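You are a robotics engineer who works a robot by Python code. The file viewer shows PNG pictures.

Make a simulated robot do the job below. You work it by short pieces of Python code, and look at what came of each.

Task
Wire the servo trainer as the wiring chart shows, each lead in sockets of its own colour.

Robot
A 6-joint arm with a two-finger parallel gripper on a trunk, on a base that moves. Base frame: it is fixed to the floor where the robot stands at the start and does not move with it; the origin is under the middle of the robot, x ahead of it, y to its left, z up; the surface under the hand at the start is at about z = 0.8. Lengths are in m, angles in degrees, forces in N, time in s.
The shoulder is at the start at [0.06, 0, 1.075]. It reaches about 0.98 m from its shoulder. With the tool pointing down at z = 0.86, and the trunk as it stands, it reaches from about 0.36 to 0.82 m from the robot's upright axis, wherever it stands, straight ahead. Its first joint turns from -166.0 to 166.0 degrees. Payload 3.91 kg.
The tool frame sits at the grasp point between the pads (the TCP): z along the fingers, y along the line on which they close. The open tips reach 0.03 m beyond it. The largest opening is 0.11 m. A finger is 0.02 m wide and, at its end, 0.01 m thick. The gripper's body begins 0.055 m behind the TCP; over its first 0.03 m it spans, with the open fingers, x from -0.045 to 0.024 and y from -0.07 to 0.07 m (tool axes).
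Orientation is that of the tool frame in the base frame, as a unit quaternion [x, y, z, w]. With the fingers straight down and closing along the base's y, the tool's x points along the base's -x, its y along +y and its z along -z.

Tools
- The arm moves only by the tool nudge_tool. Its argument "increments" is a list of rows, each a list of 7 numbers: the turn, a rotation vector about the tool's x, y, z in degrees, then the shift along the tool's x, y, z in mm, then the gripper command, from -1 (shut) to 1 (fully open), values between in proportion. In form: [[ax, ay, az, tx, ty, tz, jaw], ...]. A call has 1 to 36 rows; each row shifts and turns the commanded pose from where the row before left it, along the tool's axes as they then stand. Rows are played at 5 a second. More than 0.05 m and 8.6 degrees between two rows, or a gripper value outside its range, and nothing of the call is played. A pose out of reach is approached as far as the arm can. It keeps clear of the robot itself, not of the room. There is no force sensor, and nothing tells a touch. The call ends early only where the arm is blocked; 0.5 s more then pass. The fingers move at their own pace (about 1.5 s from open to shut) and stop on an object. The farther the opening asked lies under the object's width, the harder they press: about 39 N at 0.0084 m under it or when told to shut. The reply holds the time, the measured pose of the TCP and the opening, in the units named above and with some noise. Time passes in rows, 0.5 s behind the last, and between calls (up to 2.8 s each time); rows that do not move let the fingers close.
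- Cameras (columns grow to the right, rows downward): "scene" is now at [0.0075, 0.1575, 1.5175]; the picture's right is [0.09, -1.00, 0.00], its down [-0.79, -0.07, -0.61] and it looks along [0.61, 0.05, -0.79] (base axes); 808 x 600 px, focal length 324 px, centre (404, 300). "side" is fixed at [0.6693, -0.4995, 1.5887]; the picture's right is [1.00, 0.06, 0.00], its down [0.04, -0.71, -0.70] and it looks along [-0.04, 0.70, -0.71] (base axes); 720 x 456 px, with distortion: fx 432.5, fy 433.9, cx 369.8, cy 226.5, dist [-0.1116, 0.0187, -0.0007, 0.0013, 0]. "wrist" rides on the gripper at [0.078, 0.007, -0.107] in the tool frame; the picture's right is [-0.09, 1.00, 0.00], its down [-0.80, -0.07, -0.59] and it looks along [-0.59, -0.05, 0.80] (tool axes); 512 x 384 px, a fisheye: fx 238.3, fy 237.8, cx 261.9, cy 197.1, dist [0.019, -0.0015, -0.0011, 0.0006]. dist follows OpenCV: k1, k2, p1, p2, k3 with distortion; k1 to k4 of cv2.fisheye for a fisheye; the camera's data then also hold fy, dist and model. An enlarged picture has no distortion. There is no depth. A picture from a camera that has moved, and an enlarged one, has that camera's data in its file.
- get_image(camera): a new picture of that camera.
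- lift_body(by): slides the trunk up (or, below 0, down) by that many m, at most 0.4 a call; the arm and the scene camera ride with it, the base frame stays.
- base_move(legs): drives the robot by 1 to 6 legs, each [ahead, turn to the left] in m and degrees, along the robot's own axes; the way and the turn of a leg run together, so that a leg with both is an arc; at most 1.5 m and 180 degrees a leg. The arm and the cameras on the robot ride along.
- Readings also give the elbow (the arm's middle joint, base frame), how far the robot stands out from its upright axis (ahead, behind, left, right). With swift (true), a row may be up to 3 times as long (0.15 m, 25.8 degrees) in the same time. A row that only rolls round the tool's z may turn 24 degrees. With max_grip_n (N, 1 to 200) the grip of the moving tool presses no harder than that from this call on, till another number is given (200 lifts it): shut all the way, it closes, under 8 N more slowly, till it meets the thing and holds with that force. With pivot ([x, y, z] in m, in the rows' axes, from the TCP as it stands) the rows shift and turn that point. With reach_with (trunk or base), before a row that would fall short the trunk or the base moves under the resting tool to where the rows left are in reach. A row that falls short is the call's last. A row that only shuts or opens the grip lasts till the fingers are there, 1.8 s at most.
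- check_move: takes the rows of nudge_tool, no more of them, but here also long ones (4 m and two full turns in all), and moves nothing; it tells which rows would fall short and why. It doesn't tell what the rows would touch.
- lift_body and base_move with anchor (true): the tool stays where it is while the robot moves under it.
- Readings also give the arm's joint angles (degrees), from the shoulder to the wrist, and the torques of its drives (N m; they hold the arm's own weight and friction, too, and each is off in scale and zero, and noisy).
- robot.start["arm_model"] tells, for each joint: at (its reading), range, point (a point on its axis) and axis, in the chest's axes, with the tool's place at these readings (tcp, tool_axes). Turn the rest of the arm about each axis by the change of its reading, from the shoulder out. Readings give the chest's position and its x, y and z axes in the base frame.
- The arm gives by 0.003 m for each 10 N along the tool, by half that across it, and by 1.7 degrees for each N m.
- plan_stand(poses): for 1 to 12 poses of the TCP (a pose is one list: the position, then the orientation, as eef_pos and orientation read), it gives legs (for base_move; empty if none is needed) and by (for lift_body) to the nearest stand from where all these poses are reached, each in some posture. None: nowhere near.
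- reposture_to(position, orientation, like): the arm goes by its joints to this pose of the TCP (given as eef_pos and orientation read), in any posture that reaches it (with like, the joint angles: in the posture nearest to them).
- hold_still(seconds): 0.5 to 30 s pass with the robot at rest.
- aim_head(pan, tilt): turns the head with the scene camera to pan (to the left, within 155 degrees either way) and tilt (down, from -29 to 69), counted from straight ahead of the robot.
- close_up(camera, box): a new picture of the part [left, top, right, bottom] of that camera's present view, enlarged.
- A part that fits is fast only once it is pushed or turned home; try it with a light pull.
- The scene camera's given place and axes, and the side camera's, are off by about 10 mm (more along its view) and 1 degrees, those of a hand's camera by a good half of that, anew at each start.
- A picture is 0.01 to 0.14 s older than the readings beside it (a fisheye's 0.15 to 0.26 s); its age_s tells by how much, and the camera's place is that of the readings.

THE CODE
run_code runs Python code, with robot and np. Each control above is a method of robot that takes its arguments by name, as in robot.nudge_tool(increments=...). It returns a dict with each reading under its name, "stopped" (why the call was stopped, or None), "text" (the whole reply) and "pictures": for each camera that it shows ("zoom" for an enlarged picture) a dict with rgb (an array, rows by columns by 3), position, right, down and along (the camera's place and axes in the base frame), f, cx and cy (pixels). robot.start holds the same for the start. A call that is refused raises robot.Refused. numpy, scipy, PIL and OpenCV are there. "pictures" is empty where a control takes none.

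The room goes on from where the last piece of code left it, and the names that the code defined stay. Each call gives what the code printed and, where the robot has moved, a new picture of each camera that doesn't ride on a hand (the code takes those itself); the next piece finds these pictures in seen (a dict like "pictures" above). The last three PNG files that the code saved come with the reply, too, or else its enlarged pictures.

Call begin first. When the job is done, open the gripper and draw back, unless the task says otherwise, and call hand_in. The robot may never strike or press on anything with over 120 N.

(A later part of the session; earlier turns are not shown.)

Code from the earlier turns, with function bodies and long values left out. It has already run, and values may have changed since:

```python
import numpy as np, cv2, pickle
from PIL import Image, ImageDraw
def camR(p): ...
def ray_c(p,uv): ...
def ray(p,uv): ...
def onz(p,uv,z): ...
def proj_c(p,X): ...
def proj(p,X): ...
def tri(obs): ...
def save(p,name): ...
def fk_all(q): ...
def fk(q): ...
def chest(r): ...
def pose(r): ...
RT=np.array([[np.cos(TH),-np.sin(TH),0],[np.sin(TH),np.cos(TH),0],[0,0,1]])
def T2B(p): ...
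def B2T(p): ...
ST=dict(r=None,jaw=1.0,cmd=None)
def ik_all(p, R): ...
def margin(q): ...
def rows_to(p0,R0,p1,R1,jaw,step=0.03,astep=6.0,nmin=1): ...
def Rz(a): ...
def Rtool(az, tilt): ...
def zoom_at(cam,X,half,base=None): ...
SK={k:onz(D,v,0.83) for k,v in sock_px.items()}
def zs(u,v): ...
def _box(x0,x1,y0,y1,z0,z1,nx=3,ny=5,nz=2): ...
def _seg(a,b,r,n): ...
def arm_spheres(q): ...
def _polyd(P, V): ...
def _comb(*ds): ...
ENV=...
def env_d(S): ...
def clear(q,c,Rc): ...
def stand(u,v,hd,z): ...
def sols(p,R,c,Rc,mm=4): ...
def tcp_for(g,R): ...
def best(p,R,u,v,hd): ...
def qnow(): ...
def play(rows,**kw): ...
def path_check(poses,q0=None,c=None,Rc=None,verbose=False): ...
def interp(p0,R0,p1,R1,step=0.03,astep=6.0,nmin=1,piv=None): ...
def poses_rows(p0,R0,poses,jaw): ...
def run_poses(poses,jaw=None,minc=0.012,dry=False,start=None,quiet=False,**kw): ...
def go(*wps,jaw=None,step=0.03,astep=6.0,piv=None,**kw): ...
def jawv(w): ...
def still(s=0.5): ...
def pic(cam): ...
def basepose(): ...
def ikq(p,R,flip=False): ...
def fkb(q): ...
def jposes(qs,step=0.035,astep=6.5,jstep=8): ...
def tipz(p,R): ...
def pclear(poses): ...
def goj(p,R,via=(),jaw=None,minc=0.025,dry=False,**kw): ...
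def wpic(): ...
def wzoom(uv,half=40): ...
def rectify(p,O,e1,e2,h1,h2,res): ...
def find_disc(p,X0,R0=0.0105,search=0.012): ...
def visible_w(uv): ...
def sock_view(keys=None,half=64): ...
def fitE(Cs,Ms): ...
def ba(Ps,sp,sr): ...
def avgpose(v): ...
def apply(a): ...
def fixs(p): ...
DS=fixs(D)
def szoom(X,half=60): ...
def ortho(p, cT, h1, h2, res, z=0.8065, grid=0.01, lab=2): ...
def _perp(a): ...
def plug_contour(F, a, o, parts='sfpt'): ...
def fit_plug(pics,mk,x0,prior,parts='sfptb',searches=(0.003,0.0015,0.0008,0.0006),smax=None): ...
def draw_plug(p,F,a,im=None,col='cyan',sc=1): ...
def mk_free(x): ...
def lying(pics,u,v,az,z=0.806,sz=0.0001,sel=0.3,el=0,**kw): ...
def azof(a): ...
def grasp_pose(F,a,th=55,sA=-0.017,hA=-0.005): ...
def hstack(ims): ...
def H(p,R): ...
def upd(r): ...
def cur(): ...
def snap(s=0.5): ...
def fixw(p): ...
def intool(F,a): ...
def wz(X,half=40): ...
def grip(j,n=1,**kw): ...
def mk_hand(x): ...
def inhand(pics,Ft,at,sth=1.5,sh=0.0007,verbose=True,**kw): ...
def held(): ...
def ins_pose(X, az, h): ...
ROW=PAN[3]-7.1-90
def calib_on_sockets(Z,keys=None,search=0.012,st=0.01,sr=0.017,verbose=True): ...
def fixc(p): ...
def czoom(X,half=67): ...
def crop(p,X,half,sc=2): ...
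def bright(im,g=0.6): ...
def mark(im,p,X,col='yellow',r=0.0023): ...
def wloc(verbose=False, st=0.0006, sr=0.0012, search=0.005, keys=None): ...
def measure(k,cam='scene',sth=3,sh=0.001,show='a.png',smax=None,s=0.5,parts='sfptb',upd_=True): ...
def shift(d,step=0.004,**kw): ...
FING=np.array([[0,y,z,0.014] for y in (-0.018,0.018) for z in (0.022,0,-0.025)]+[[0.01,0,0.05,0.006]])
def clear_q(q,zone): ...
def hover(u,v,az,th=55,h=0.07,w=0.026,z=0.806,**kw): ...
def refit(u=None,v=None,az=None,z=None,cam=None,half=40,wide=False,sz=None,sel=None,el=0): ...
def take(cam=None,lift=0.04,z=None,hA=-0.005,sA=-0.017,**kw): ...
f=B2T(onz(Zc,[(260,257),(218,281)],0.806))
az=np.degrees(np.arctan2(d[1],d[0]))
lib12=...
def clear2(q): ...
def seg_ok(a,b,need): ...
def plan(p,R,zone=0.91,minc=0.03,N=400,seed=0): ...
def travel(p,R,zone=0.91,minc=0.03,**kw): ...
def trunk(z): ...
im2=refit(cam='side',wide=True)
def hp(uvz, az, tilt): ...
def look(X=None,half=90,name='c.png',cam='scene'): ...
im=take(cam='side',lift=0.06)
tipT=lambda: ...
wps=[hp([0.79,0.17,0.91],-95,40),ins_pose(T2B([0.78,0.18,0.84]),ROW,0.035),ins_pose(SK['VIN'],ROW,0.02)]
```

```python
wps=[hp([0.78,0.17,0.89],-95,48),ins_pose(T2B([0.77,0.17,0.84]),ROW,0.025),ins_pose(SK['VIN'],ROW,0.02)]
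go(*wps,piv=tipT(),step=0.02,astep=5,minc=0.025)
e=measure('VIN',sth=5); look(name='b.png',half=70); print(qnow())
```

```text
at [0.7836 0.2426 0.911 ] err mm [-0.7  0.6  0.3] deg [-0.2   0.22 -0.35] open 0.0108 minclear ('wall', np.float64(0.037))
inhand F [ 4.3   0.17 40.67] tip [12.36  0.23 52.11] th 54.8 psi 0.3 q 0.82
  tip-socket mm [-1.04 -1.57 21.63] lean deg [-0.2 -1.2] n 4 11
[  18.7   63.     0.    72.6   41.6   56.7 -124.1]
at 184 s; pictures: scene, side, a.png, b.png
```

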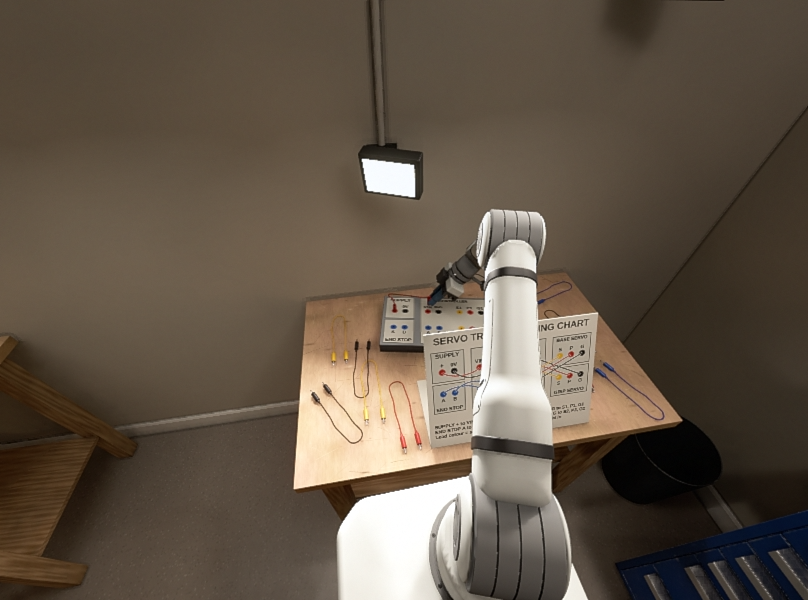

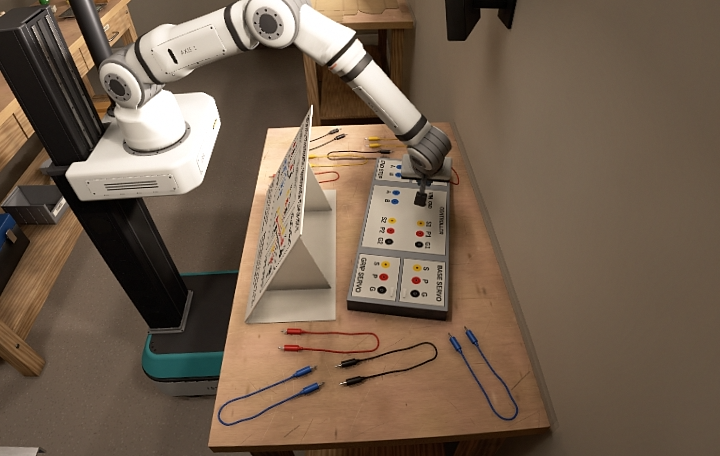

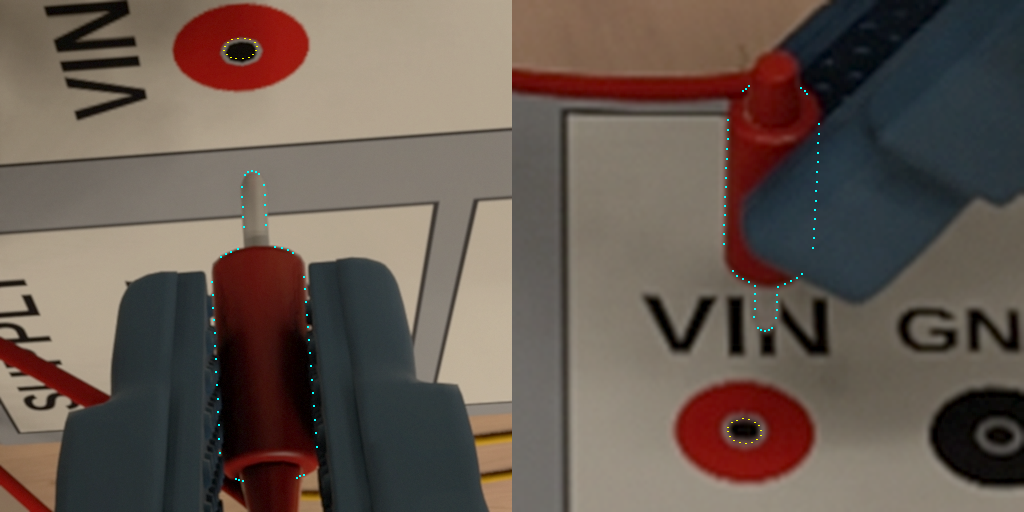

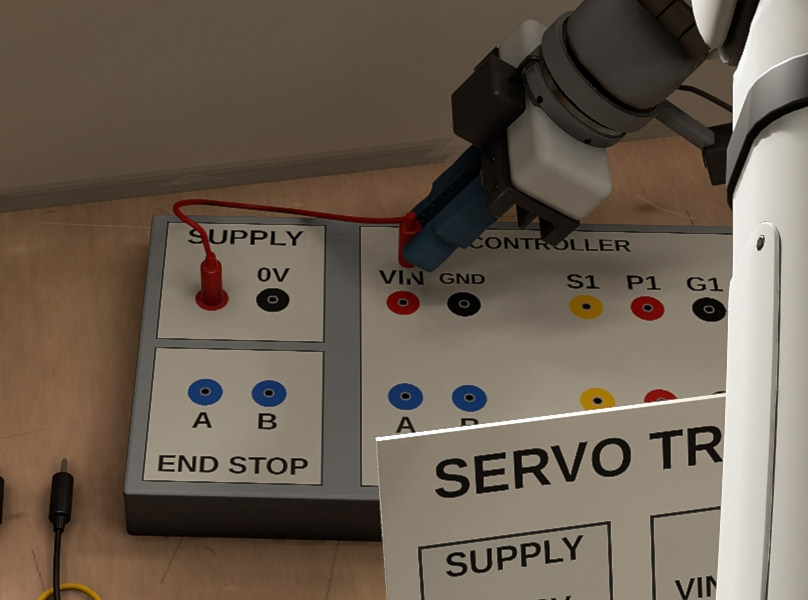

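```python
lib13=r'''
def align(k,az,cam='scene',h=0.0018,show=None,**kw):
    p,R=ins_pose(SK[k],az,0.004); go((p,R),step=0.008,astep=2,quiet=True,minc=0.01)
    for it in range(4):
        e=measure(k,cam=cam,show=None,**kw)
        if np.hypot(e[0],e[1])<0.0006 and e[2]<0.003: break
        if np.hypot(e[0],e[1])>0.005: raise RuntimeError('far off')
        shift([-e[0],-e[1],h-e[2]])
    ST['e']=e; ST['im0']=ST['im']
    if show: save(ST['im'],show)
    return e
def depth(k,s=0.5):
    snap(s); n=wloc(); F,a=held(); e=F+a*0.014-SK[k]; Z=wz(F,45)
    Ft,at=inhand([Z],ST['Ft'],ST['at'],sth=1.5,sh=0.0005,parts='sb',verbose=False,searches=(0.0015,0.0008))
    slip=((Ft-at*0.028)-(ST['Ft']-ST['at']*0.028))@ST['at']
    print('  tip mm',(B2T(e)*1000).round(2),'n',n,'rear slip %.1f'%(slip*1000),'tq',ST['r']['joint torques'][1],'open',ST['r']['opening'])
    return -e[2]+slip,bright(mark(draw_plug(Z,F,a),Z,SK[k]),0.7)
def push(k):
    e=ST['e']; shift([-e[0],-e[1],0]); shift([0,0,-e[2]-0.006],step=0.002)
    d,i1=depth(k)
    if d<0.003: save(i1,'a.png'); shift([0,0,e[2]+0.007],step=0.003); raise RuntimeError('did not enter')
    shift([0,0,-0.0145],step=0.002); d2,i2=depth(k)
    shift([0,0,-0.002],step=0.002); d3,i3=depth(k); over=0.0085
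    if d3-d2>0.0006: shift([0,0,-0.002],step=0.002); d3,i3=depth(k); over+=0.002
    shift([0,0,over+0.001],step=0.003); d4,i4=depth(k)
    print('depths mm',np.round(np.array([d,d2,d3,d4])*1000,1))
    ST['seated']=d4>0.0128 and abs(d3-d4)<0.0008
    return hstack([i1,i4])
def release(k,back=0.05,w=0.024,up=0.0):
    shift([0,0,-0.001]); grip(jawv(w))
    p,R=cur(); go((p-R[:,2]*back+[0,0,up],R),step=0.012,quiet=True)
    snap(); wloc(); Z=wz(SK[k]+[0,0,0.015],45)
    return bright(draw_plug(Z,SK[k],np.array([0,0,-1.])),0.7)
'''
open('lib13.py','w').write(lib13); exec(lib13)
align('VIN',ROW); im=push('VIN')
if ST['seated']: im=hstack([im,release('VIN')])
save(ST['im0'],'a.png'); save(im,'b.png')
```

```text
inhand F [ 4.26  0.19 40.93] tip [12.34  0.31 52.36] th 54.7 psi 0.5 q 0.82
  tip-socket mm [ 1.26 -0.47  3.28] lean deg [-0.4 -0.2] n 5 11
inhand F [ 4.35  0.1  40.73] tip [12.53  0.15 52.09] th 54.3 psi 0.2 q 0.86
  tip-socket mm [-0.4  -0.54  2.04] lean deg [-0.2 -0.8] n 5 11
inhand F [ 4.33  0.11 40.78] tip [12.52  0.18 52.14] th 54.2 psi 0.3 q 0.90
  tip-socket mm [-0.46 -0.46  2.  ] lean deg [-0.3 -0.8] n 5 11
inhand F [ 4.3   0.1  40.96] tip [12.5   0.17 52.3 ] th 54.1 psi 0.3 q 0.84
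  tip-socket mm [0.93 0.51 1.49] lean deg [-0.3 -0.8] n 5 11
  tip mm [-0.17 -0.11 -4.47] n 6 rear slip 1.5 tq -33.25 open 0.0108
  tip mm [ -0.08  -0.11 -14.1 ] n 4 rear slip -0.0 tq -26.26 open 0.0108
  tip mm [ -0.07  -0.06 -14.08] n 4 rear slip -0.1 tq -22.66 open 0.0108
  tip mm [ -0.12  -0.2  -13.99] n 4 rear slip -0.0 tq -37.63 open 0.0108
depths mm [ 6.  14.1 14.  14. ]
at 199 s; pictures: scene, side, a.png, b.png
```

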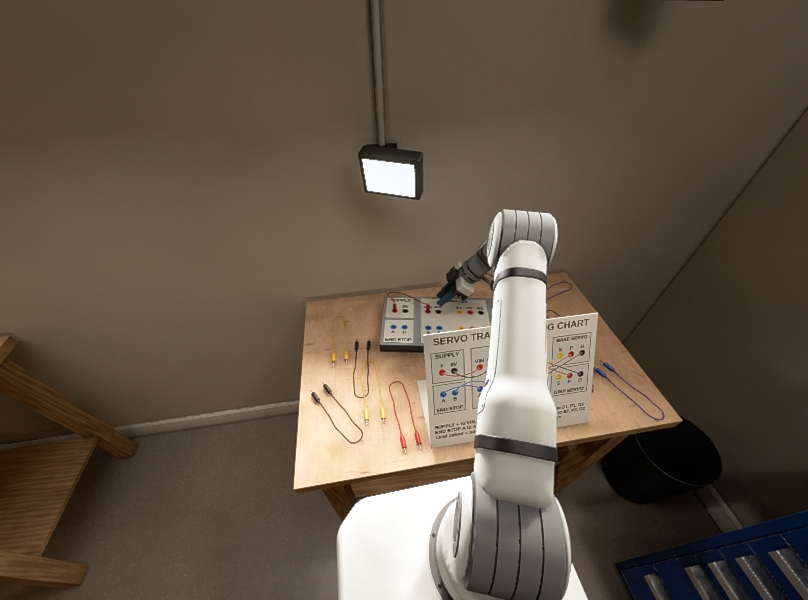

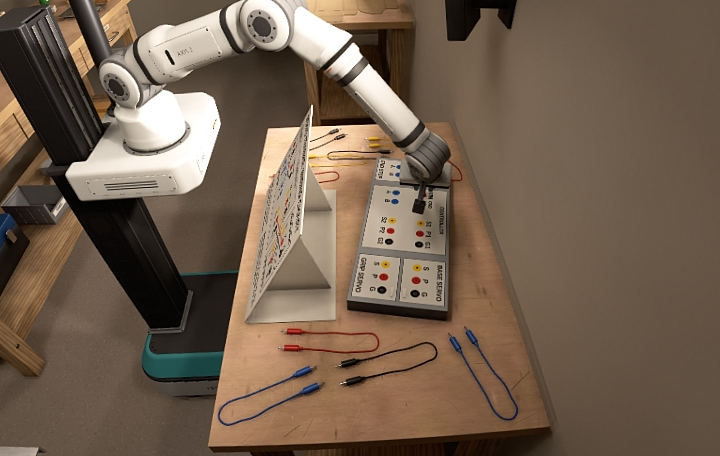

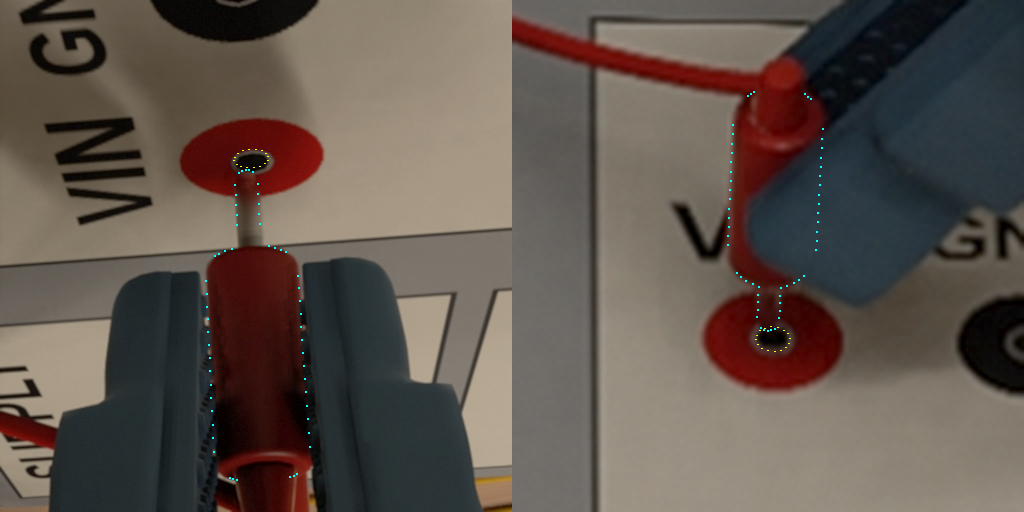

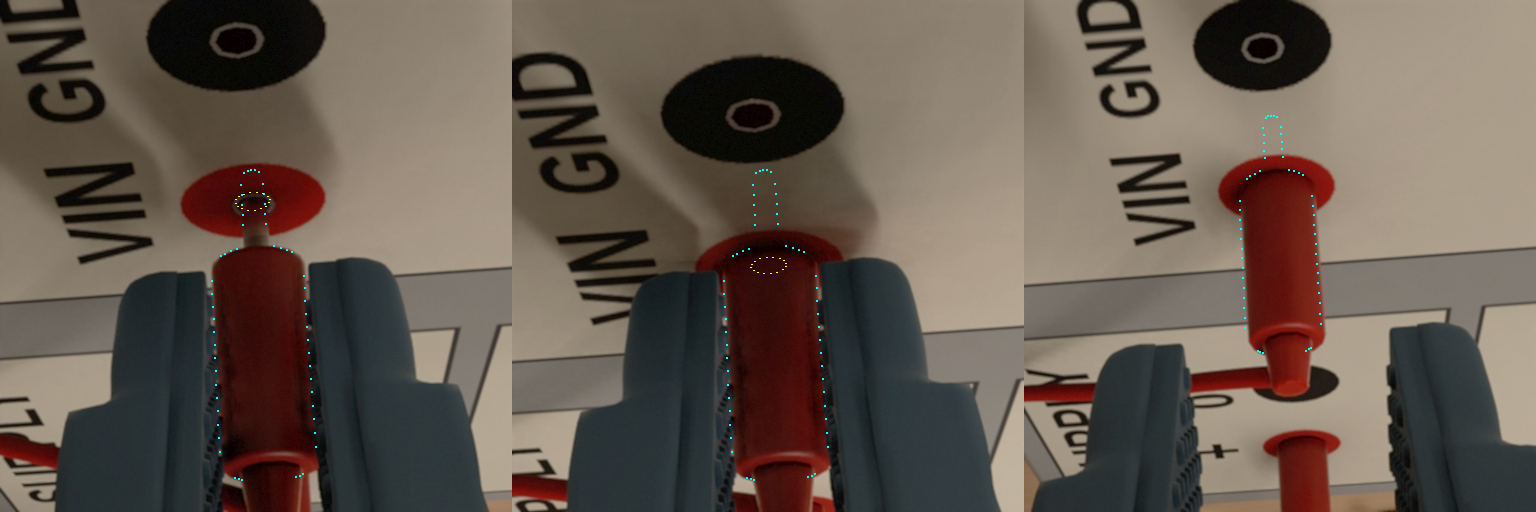

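```python
exec(lib13.replace("<0.0006 and e[2]<0.003","<0.00075 and e[2]<0.003").replace("shift([-e[0],-e[1],h-e[2]])","shift([-e[0]*0.8,-e[1]*0.8,h-e[2]])").replace("e=ST['e']; shift([-e[0],-e[1],0])","e=ST['e']; shift([-e[0]*0.6,-e[1]*0.6,0])"))
shift(T2B([-0.03,0,0.04]),step=0.02)
Zs=szoom(T2B([0.58,0.62,0.806]),60); 
f=np.array([0.597-0.012-0.005,0.618-0.007-0.006])
F,a=lying([Zs],f[0],f[1],30,searches=(0.008,0.005,0.003,0.0015,0.001))
for th in (55,50,45):
    p,R=grasp_pose(F,a,th); print(th,ikq(p,R),ikq(p+[0,0,0.07],R))
F2,a2=lying([Zs],f[0]-0.02,f[1]+0.032,30,searches=(0.008,0.005,0.003,0.0015,0.001))
save(draw_plug(Zs,F2,a2,draw_plug(Zs,F,a)),'a.png')
save(szoom(T2B([0.83,0.33,0.86]),70),'b.png')
```

```text
plug [0.5798 0.6042 0.806 ] az 50.2 el -0.2 q 0.30
55 [-19.4107  63.917    0.     127.9917 153.2558  65.5011  -6.5259] [-19.4119  52.4137   0.     133.9623 151.9614  60.5875  -3.6709]
50 [-20.4962  61.2639   0.     127.7942 154.128   58.0588  -5.1633] [-20.4974  49.7928   0.     133.2531 152.255   52.6909  -1.8691]
45 [-21.6102  58.8929   0.     127.1358 154.6685  50.4043  -3.6633] [-21.6114  47.5367   0.     132.1035 152.0462  44.6912   0.2181]
plug [0.5617 0.6381 0.806 ] az 49.6 el -0.2 q 0.33
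Traceback (most recent call last):
  File "code43", line 10, in <module>
    save(draw_plug(Zs,F2,a2,draw_plug(Zs,F,a)),'a.png')
    ~~~~^^^^^^^^^^^^^^^^^^^^^^^^^^^^^^^^^^^^^^^^^^^^^^^
TypeError: a bytes-like object is required, not 'Image'
at 200 s; pictures: scene, side, 481_zoom.png
```

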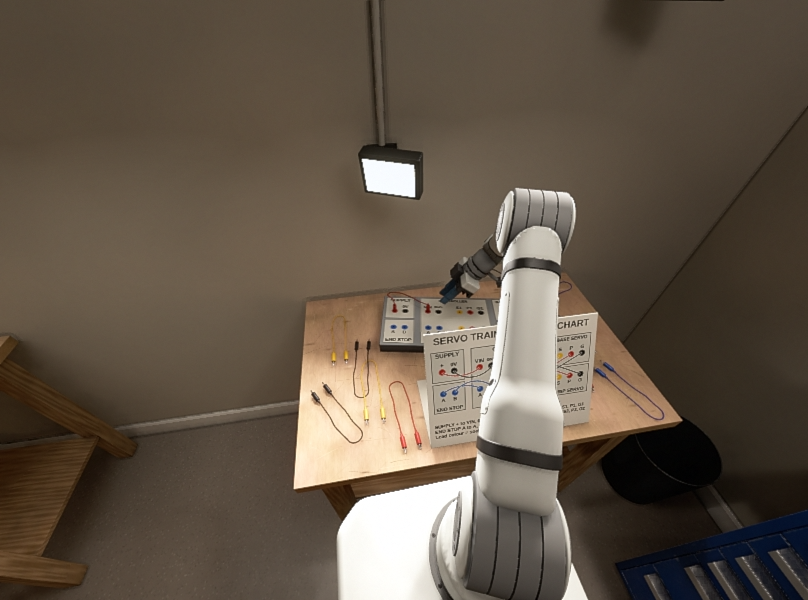

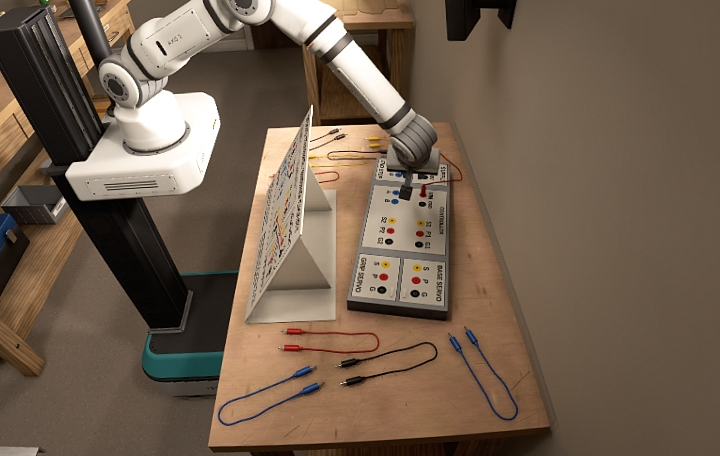

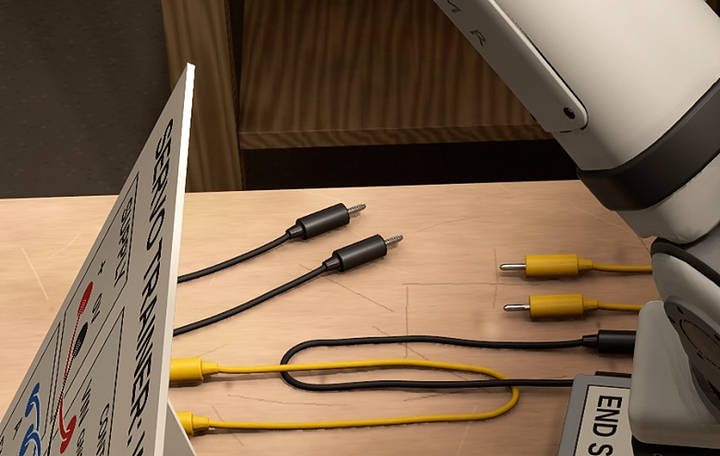

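```python
def save(p,name):
    (p if isinstance(p,Image.Image) else Image.fromarray(p['rgb'] if isinstance(p,dict) else p)).save(name)
def seed(Z,front,rear,z=0.806):
    f=B2T(onz(Z,[front,rear],z)); d=f[0]-f[1]; return f[0][0],f[0][1],np.degrees(np.arctan2(d[1],d[0]))
F,a=lying([Zs],*seed(Zs,(385,246),(338,261))); F2,a2=lying([Zs],*seed(Zs,(348,214),(300,229)))
c,Rc=chest(ST['r'])
for FF,aa in ((F,a),(F2,a2)):
  for az in (azof(aa),40,45,50):
    a_=RT@Rz(az)[:,0]; p,R=grasp_pose(FF-aa*0.017+a_*0.017,a_,55); q=ikq(p,R); print(round(az),q.round(),ikq(p+[0,0,0.07],R).round(),ikq(p,R,True).round(),{k:round(v,3) for k,v in clear(q,c,Rc).items()}['chart'])
save(draw_plug(Zs,F2,a2,draw_plug(Zs,F,a)),'a.png')
```

```text
plug [0.5893 0.6051 0.806 ] az 31.5 el -0.1 q 0.91
plug [0.5695 0.6376 0.806 ] az 31.8 el -0.1 q 1.00
32 [-30.  64.   0. 129. 179.  68.  -0.] [-30.  52.   0. 135. 179.  63.  -0.] [-30.  64.   0. 129.  -1. -68. 180.] 0.081
40 [-25.  64.   0. 129. 167.  67.  -3.] [-25.  52.   0. 135. 167.  62.  -2.] [-25.  64.   0. 129. -13. -67. 177.] 0.059
45 [-22.  64.   0. 128. 161.  66.  -5.] [-22.  52.   0. 134. 160.  61.  -3.] [-22.  64.   0. 128. -19. -66. 175.] 0.047
50 [-20.  64.   0. 127. 154.  65.  -6.] [-20.  52.   0. 133. 152.  60.  -3.] [-20.  64.   0. 127. -26. -65. 174.] 0.038
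32 [ -36.   64.    0.  129. -175.   68.    1.] [ -36.   52.    0.  135. -175.   62.    1.] [ -36.   64.    0.  129.    5.  -68. -179.] 0.116
40 [-32.  64.   0. 129. 173.  68.  -2.] [-32.  52.   0. 135. 173.  62.  -1.] [-32.  64.   0. 129.  -7. -68. 178.] 0.093
45 [-29.  64.   0. 128. 166.  67.  -4.] [-29.  52.   0. 134. 166.  62.  -2.] [-29.  64.   0. 128. -14. -67. 176.] 0.081
50 [-26.  64.   0. 128. 159.  66.  -5.] [-26.  52.   0. 134. 158.  61.  -3.] [-26.  64.   0. 128. -21. -66. 175.] 0.07
at 200 s; pictures: a.png
```

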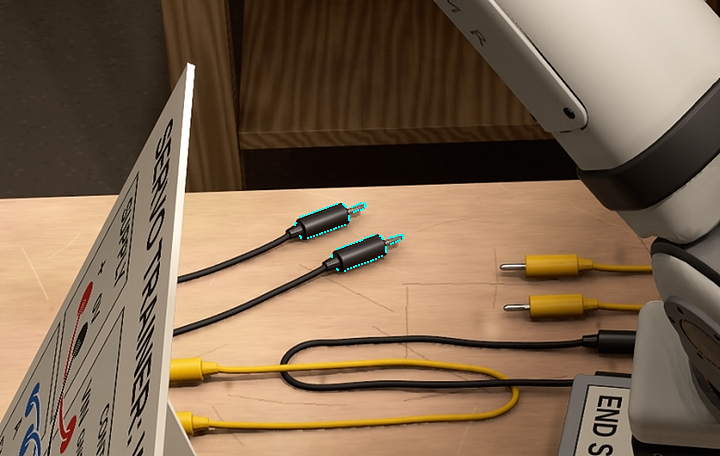

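```python
lib14=r'''
ST['daz']=0
def grasp_pose(F,a,th=55,sA=-0.017,hA=-0.005):
    az=azof(a)+ST['daz']; R=Rtool(az,th)
    A=F+a*sA+[0,0,hA]
    return A-R@[-0.01,0,0.03],R
def take(cam=None,lift=0.04,z=None,hA=-0.005,sA=-0.017,**kw):
    p,R=grasp_pose(ST['F'],ST['a'],ST['th'],hA=hA,sA=sA); go((p+[0,0,0.012],R),step=0.015,minc=0.008,quiet=True)
    snap(); i0=refit(cam=cam,z=z,**kw); F,a=ST['F'],ST['a']
    p,R=grasp_pose(F,a,ST['th'],hA=hA,sA=sA); d=p-cur()[0]
    if np.linalg.norm(d[:2])>0.005: save(i0,'a.png'); raise RuntimeError('fit moved')
    go((p+[0,0,0.006],R),(p,R),step=0.004,minc=0.008,quiet=True)
    a2=Rz(ST['daz'])@a; F2=F+a*sA-a2*sA
    Ft,at=R.T@(F2-p),R.T@a2; Ft[1]=0; at[1]=0; at/=np.linalg.norm(at)
    r=grip(-1); print('opening',r['opening']); ST['daz']=0; ST['Ft'],ST['at']=Ft,at
    if not 0.009<r['opening']<0.0135: raise RuntimeError('bad grip')
    snap(); Z=wz(F-a*0.01,40); ST['Ft'],ST['at']=inhand([Z],Ft,at); i1=bright(draw_plug(Z,*held()),0.6)
    if lift: shift([0,0,lift],step=0.01)
    return hstack([i0,i1])
'''
open('lib14.py','w').write(lib14); exec(lib14)
ST['daz']=-17
p,R=grasp_pose(F,a); print(ikq(p,R),ikq(p+[0,0,0.07],R),ikq(p+[0,0,0.3],R))
im=hover(*B2T(F)[:2],azof(a),w=0.028); im2=refit(cam='side')
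save(im,'a.png'); save(im2,'b.png'); print(qnow())
```

```text
[ -39.1232   63.877     0.      127.5528 -157.3146   65.4648    5.3452] [ -39.1254   52.4201    0.      133.498  -156.2002   60.3993    2.9034] [ -39.1328   13.5669    0.      138.1058 -137.2462   31.1305  -23.1602]
end clearances [ 0.132  0.133  0.153  0.064  0.104 -0.006] [0.141 0.342 0.334 0.166 0.07  0.161]
at [0.5539 0.5905 0.8981] err mm [-2.6 -1.   1.7] deg [-0.02 -0.17  0.2 ] open 0.0278 minclear ('lamp', np.float64(0.033))
plug [0.5896 0.6043 0.8064] az 31.1 el 0.0 q 0.80
[ -39.2   52.     0.   134.  -156.2   60.3    3.1]
at 209 s; pictures: scene, side, a.png, b.png
```

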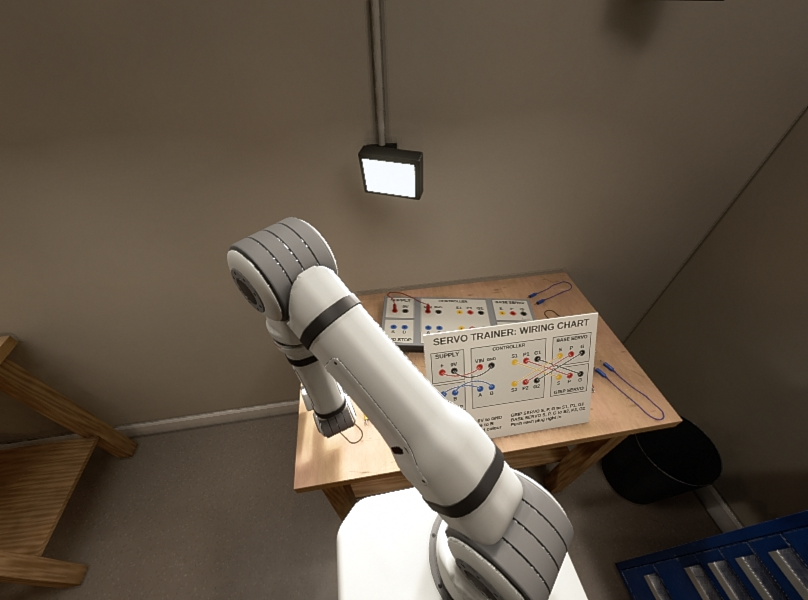

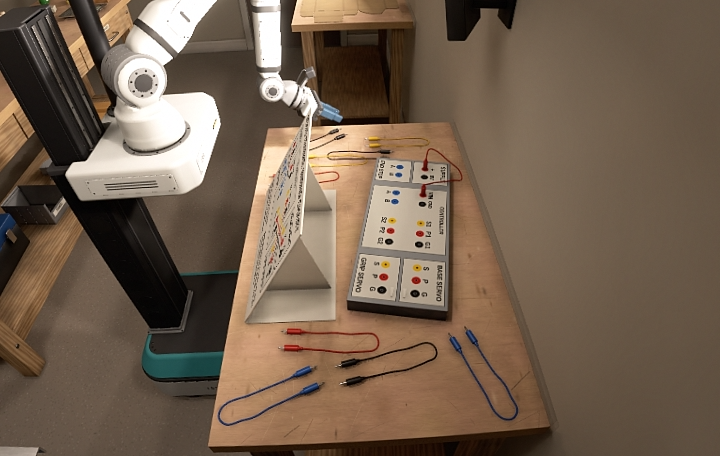

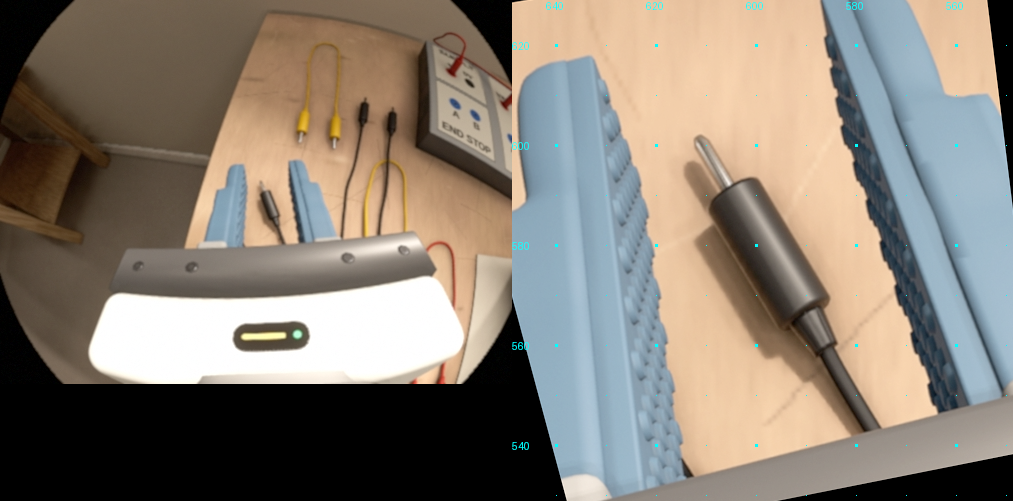

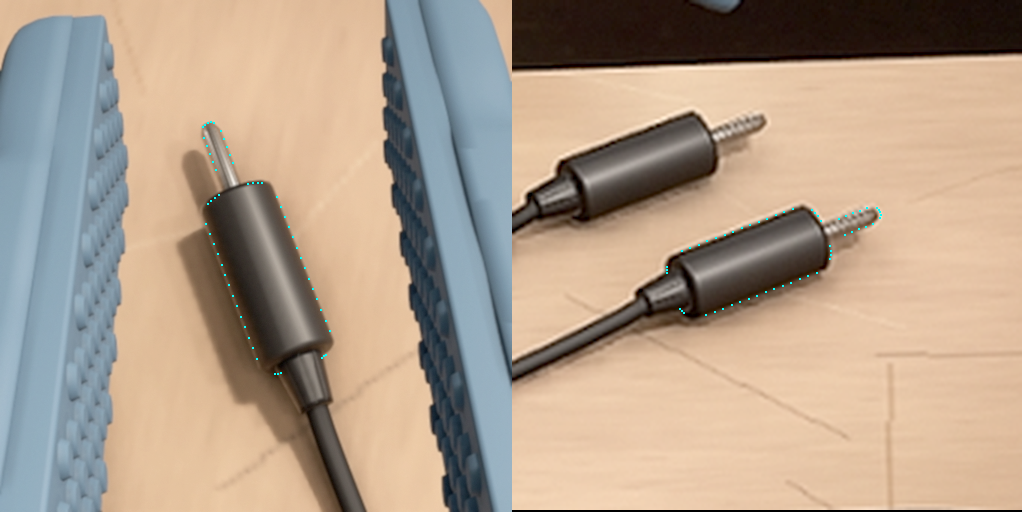

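```python
im=take(cam='side',lift=0.08); save(im,'a.png')
wps=[hp([0.59,0.60,1.05],-20,55),hp([0.60,0.60,1.28],-60,55)]
go(*wps,piv=ST['Ft'],step=0.02,minc=0.025); still(2)
Zs=szoom(T2B([0.6,0.6,0.98]),150); save(Zs,'b.png')
```

```text
plug [0.5895 0.6051 0.8059] az 30.7 el 0.1 q 0.82
opening 0.0106
inhand F [ 4.35  0.41 42.06] tip [12.24  0.23 53.63] th 55.7 psi -0.8 q 0.58
at [0.581  0.632  1.3006] err mm [-0.9 -0.2  0. ] deg [-0.28 -0.01 -0.14] open 0.0106 minclear ('table', np.float64(0.121))
at 223 s; pictures: scene, side, a.png, b.png
```

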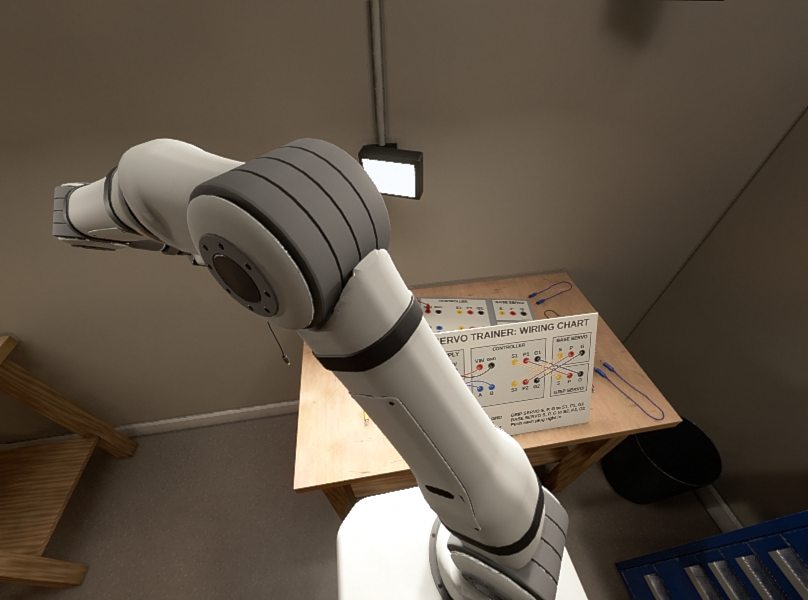

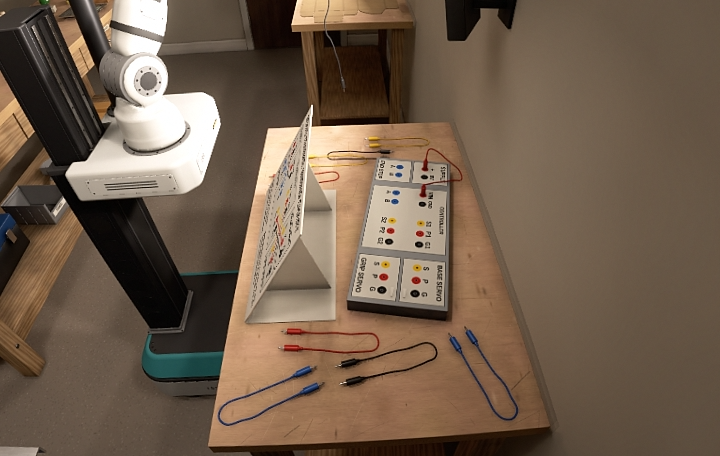

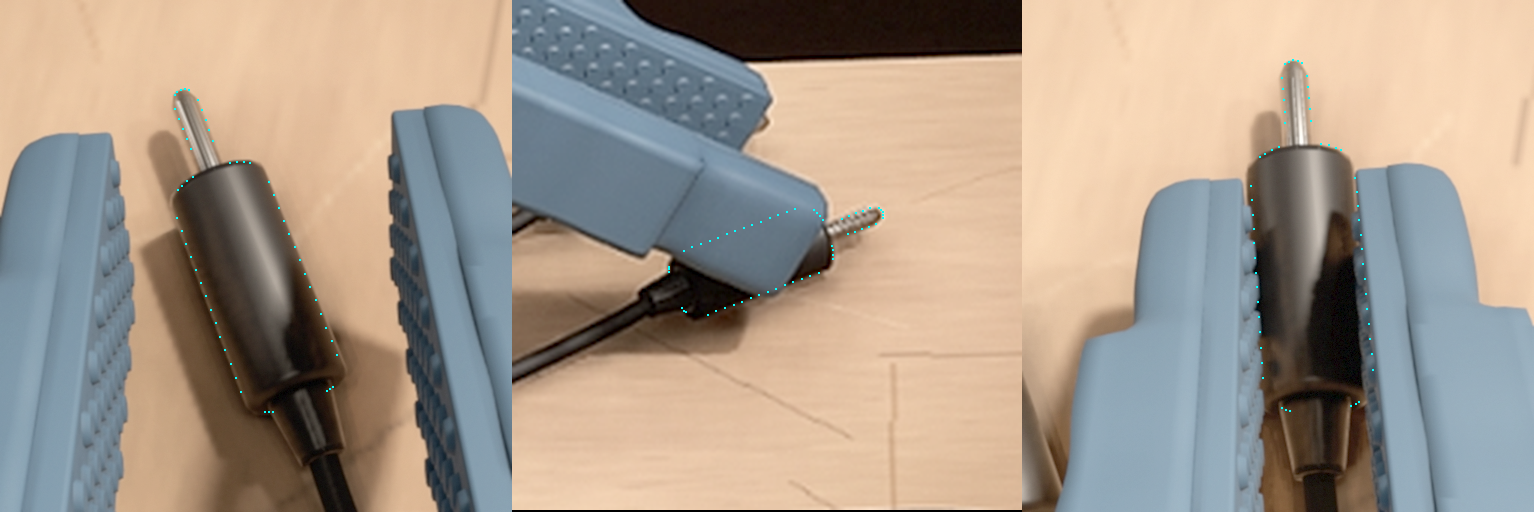

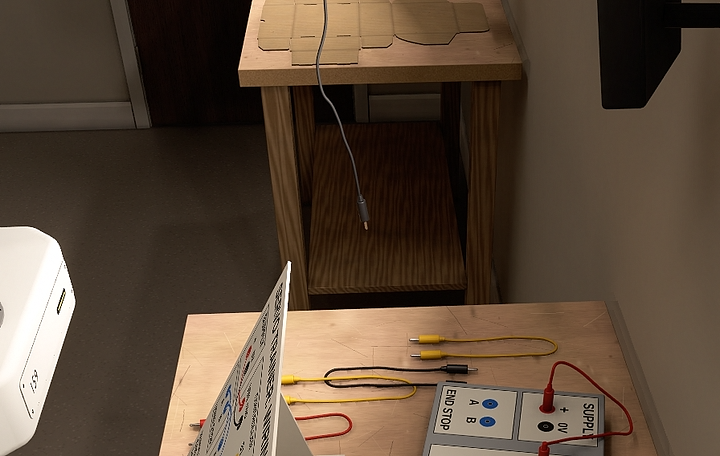

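```python
X,res=tri([(fixc(seen['scene']),(290,365)),(DS,(345,91))]); print(B2T(X),res,B2T(held()[0]))
via=[hp([0.66,0.45,1.27],-130,25),hp([0.68,0.25,1.27],170,10)]
tg=hp([0.70,0.06,1.27],100,20)
goj(*tg,via=via,dry=True)
goj(*tg,via=via,step=0.018,astep=5); still(3)
print(B2T(held()[0]))
for i in range(3):
    still(0.5); Zs=szoom(T2B([0.70,0.03,0.92]),110); save(Zs,'abc'[i]+'.png')
```

```text
[0.5961 0.6742 0.9221] [0.003, 0.003] [0.5988 0.5999 1.2799]
0.041 {'ok': True, 'mm': np.float64(4.1), 'jump': np.float64(4.3), 'cl': {'chart': np.float64(0.266), 'wall': np.float64(0.152), 'lamp': np.float64(0.041), 'panel': np.float64(0.502), 'table': np.float64(0.353)}, 'q': array([ 32.5,  47.9,   0. ,  34.1,  15.9, 110.9,  52.3])} 35
at [0.6997 0.0425 1.307 ] err mm [-3.1  0.8 -1. ] deg [-0.5   0.1   0.17] open 0.0106 minclear ('lamp', np.float64(0.041))
[0.6974 0.0608 1.2689]
at 242 s; pictures: scene, side, a.png, b.png, c.png
```

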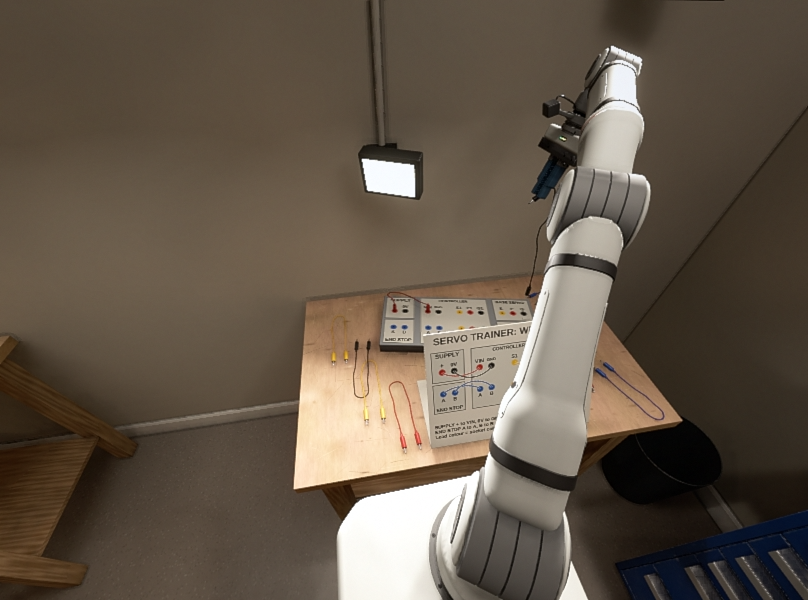

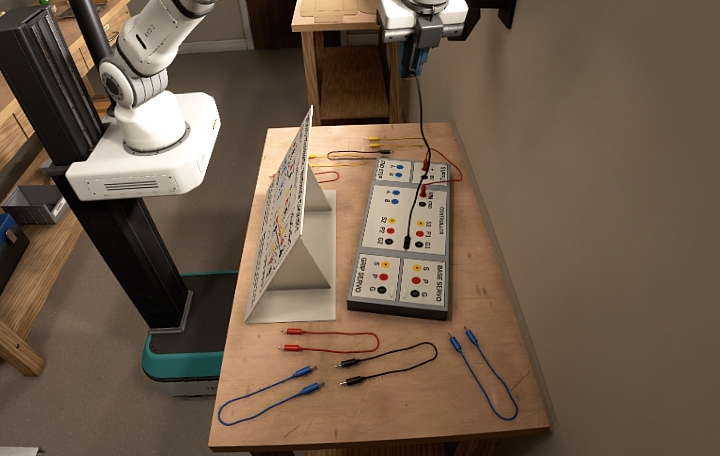

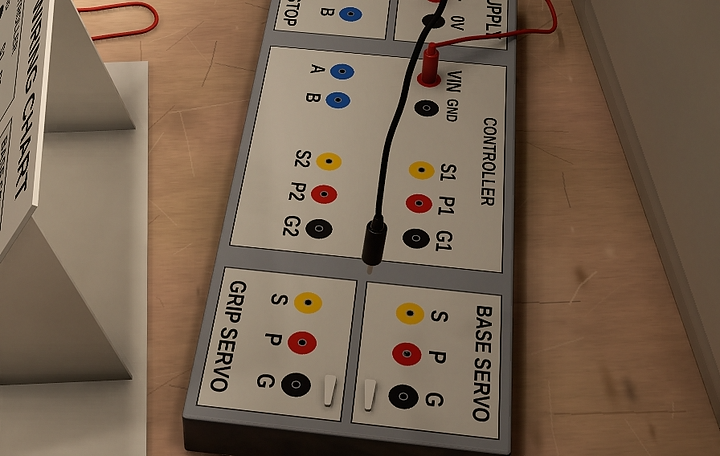

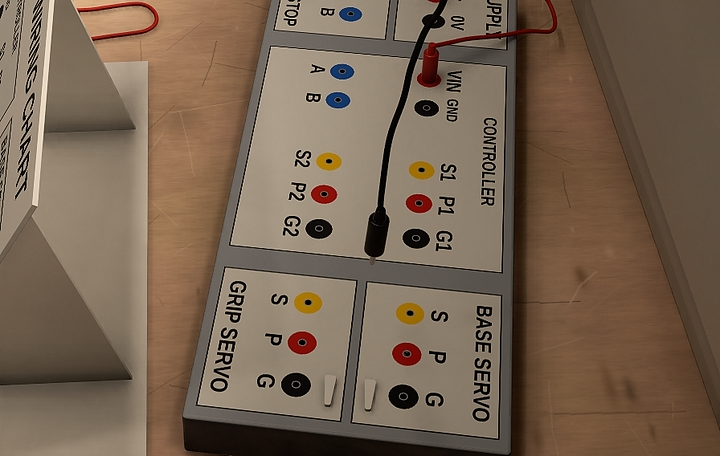

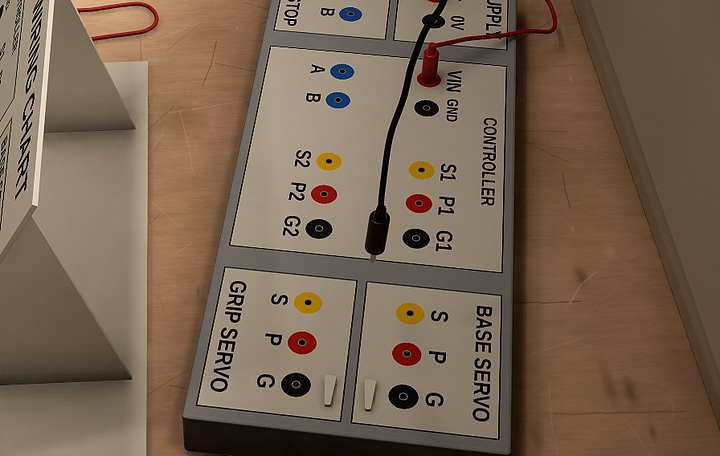

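```python
X,res=tri([(fixc(seen['scene']),(527,297)),(DS,(406,252))]); print(B2T(X),res)
wps=[hp([0.70,0.045,1.225],100,15),hp([0.72,0.11,1.16],105,5),hp([0.735,0.17,1.05],110,-10)]
go(*wps,piv=ST['Ft'],dry=True)
go(*wps,piv=ST['Ft'],step=0.012,minc=0.025); still(1)
Zs=szoom(T2B([0.72,0.08,0.9]),130); save(Zs,'a.png')
for az in (120,130,140):
    print(az); go(ins_pose(SK['GND'],az,0.05),piv=tipT(),dry=True)
```

```text
[ 0.704  -0.02    0.9422] [0.0002, 0.0002]
{'ok': True, 'mm': np.float64(11.1), 'jump': np.float64(6.5), 'cl': {'chart': np.float64(0.152), 'wall': np.float64(0.144), 'lamp': np.float64(0.054), 'panel': np.float64(0.302), 'table': np.float64(0.342)}, 'q': array([ 12.9,  37.2,   0. ,  86.5, -10.8,  51.5,  64.3])}
at [0.7331 0.1712 1.0925] err mm [-0.5 -1.5  0.3] deg [ 0.13 -0.06 -0.51] open 0.0106 minclear ('lamp', np.float64(0.054))
120
{'ok': True, 'mm': np.float64(53.0), 'jump': np.float64(10.9), 'cl': {'chart': np.float64(0.133), 'wall': np.float64(0.123), 'lamp': np.float64(0.046), 'panel': np.float64(0.129), 'table': np.float64(0.169)}, 'q': array([ -0.4,  51.3,   0. ,  93.8, -63.4,  33.3, 115.5])}
130
{'ok': True, 'mm': np.float64(48.9), 'jump': np.float64(15.6), 'cl': {'chart': np.float64(0.113), 'wall': np.float64(0.134), 'lamp': np.float64(0.056), 'panel': np.float64(0.129), 'table': np.float64(0.169)}, 'q': array([  0.9,  49.5,   0. ,  98.1, -72.7,  26.6, 115.3])}
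140
{'ok': True, 'mm': np.float64(45.5), 'jump': np.float64(19.6), 'cl': {'chart': np.float64(0.096), 'wall': np.float64(0.142), 'lamp': np.float64(0.055), 'panel': np.float64(0.129), 'table': np.float64(0.169)}, 'q': array([  2.7,  48.1,   0. , 101.5, -84.6,  20.1, 117.3])}
at 249 s; pictures: scene, side, a.png
```

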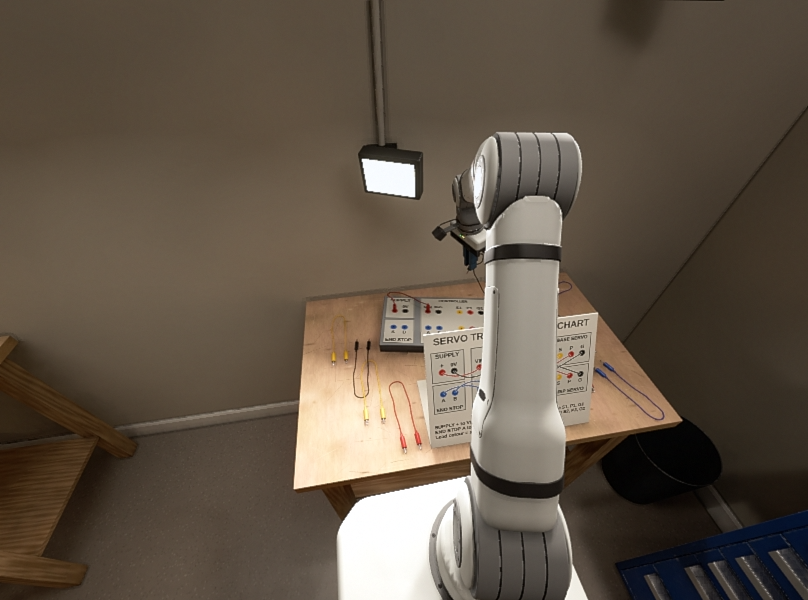

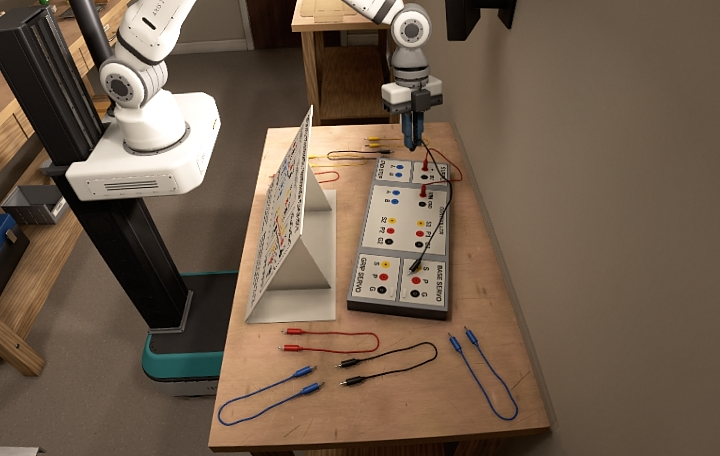

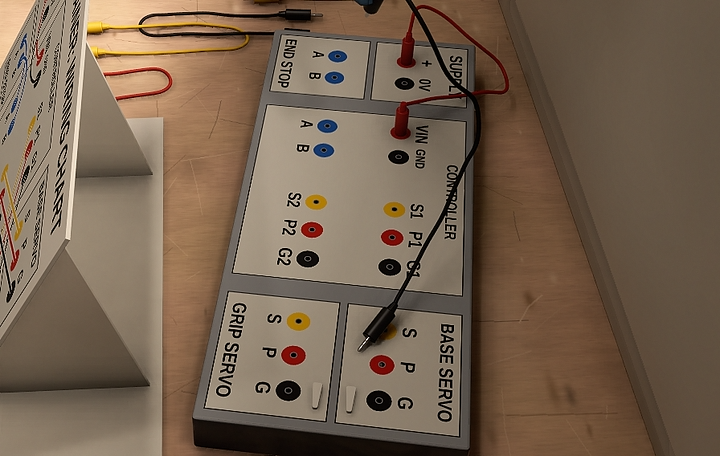

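```python
go(ins_pose(SK['GND']+T2B([-0.005,-0.02,0]),130,0.05),ins_pose(SK['GND'],130,0.02),piv=tipT(),step=0.012,astep=3,minc=0.025)
e=measure('GND',cam='side',sth=5); look(SK['S1'],cam='side',half=110,name='b.png')
```

```text
at [0.7707 0.2426 0.9098] err mm [ 2.7 -0.1 -1.3] deg [ 0.12 -0.21  0.19] open 0.0106 minclear ('lamp', np.float64(0.054))
inhand F [ 5.15 -0.14 40.19] tip [13.47  0.1  51.45] th 53.5 psi 1.0 q 0.75
  tip-socket mm [ 1.52  1.69 20.24] lean deg [-0.1  2.4] n 6 8
at 253 s; pictures: scene, side, a.png, b.png
```

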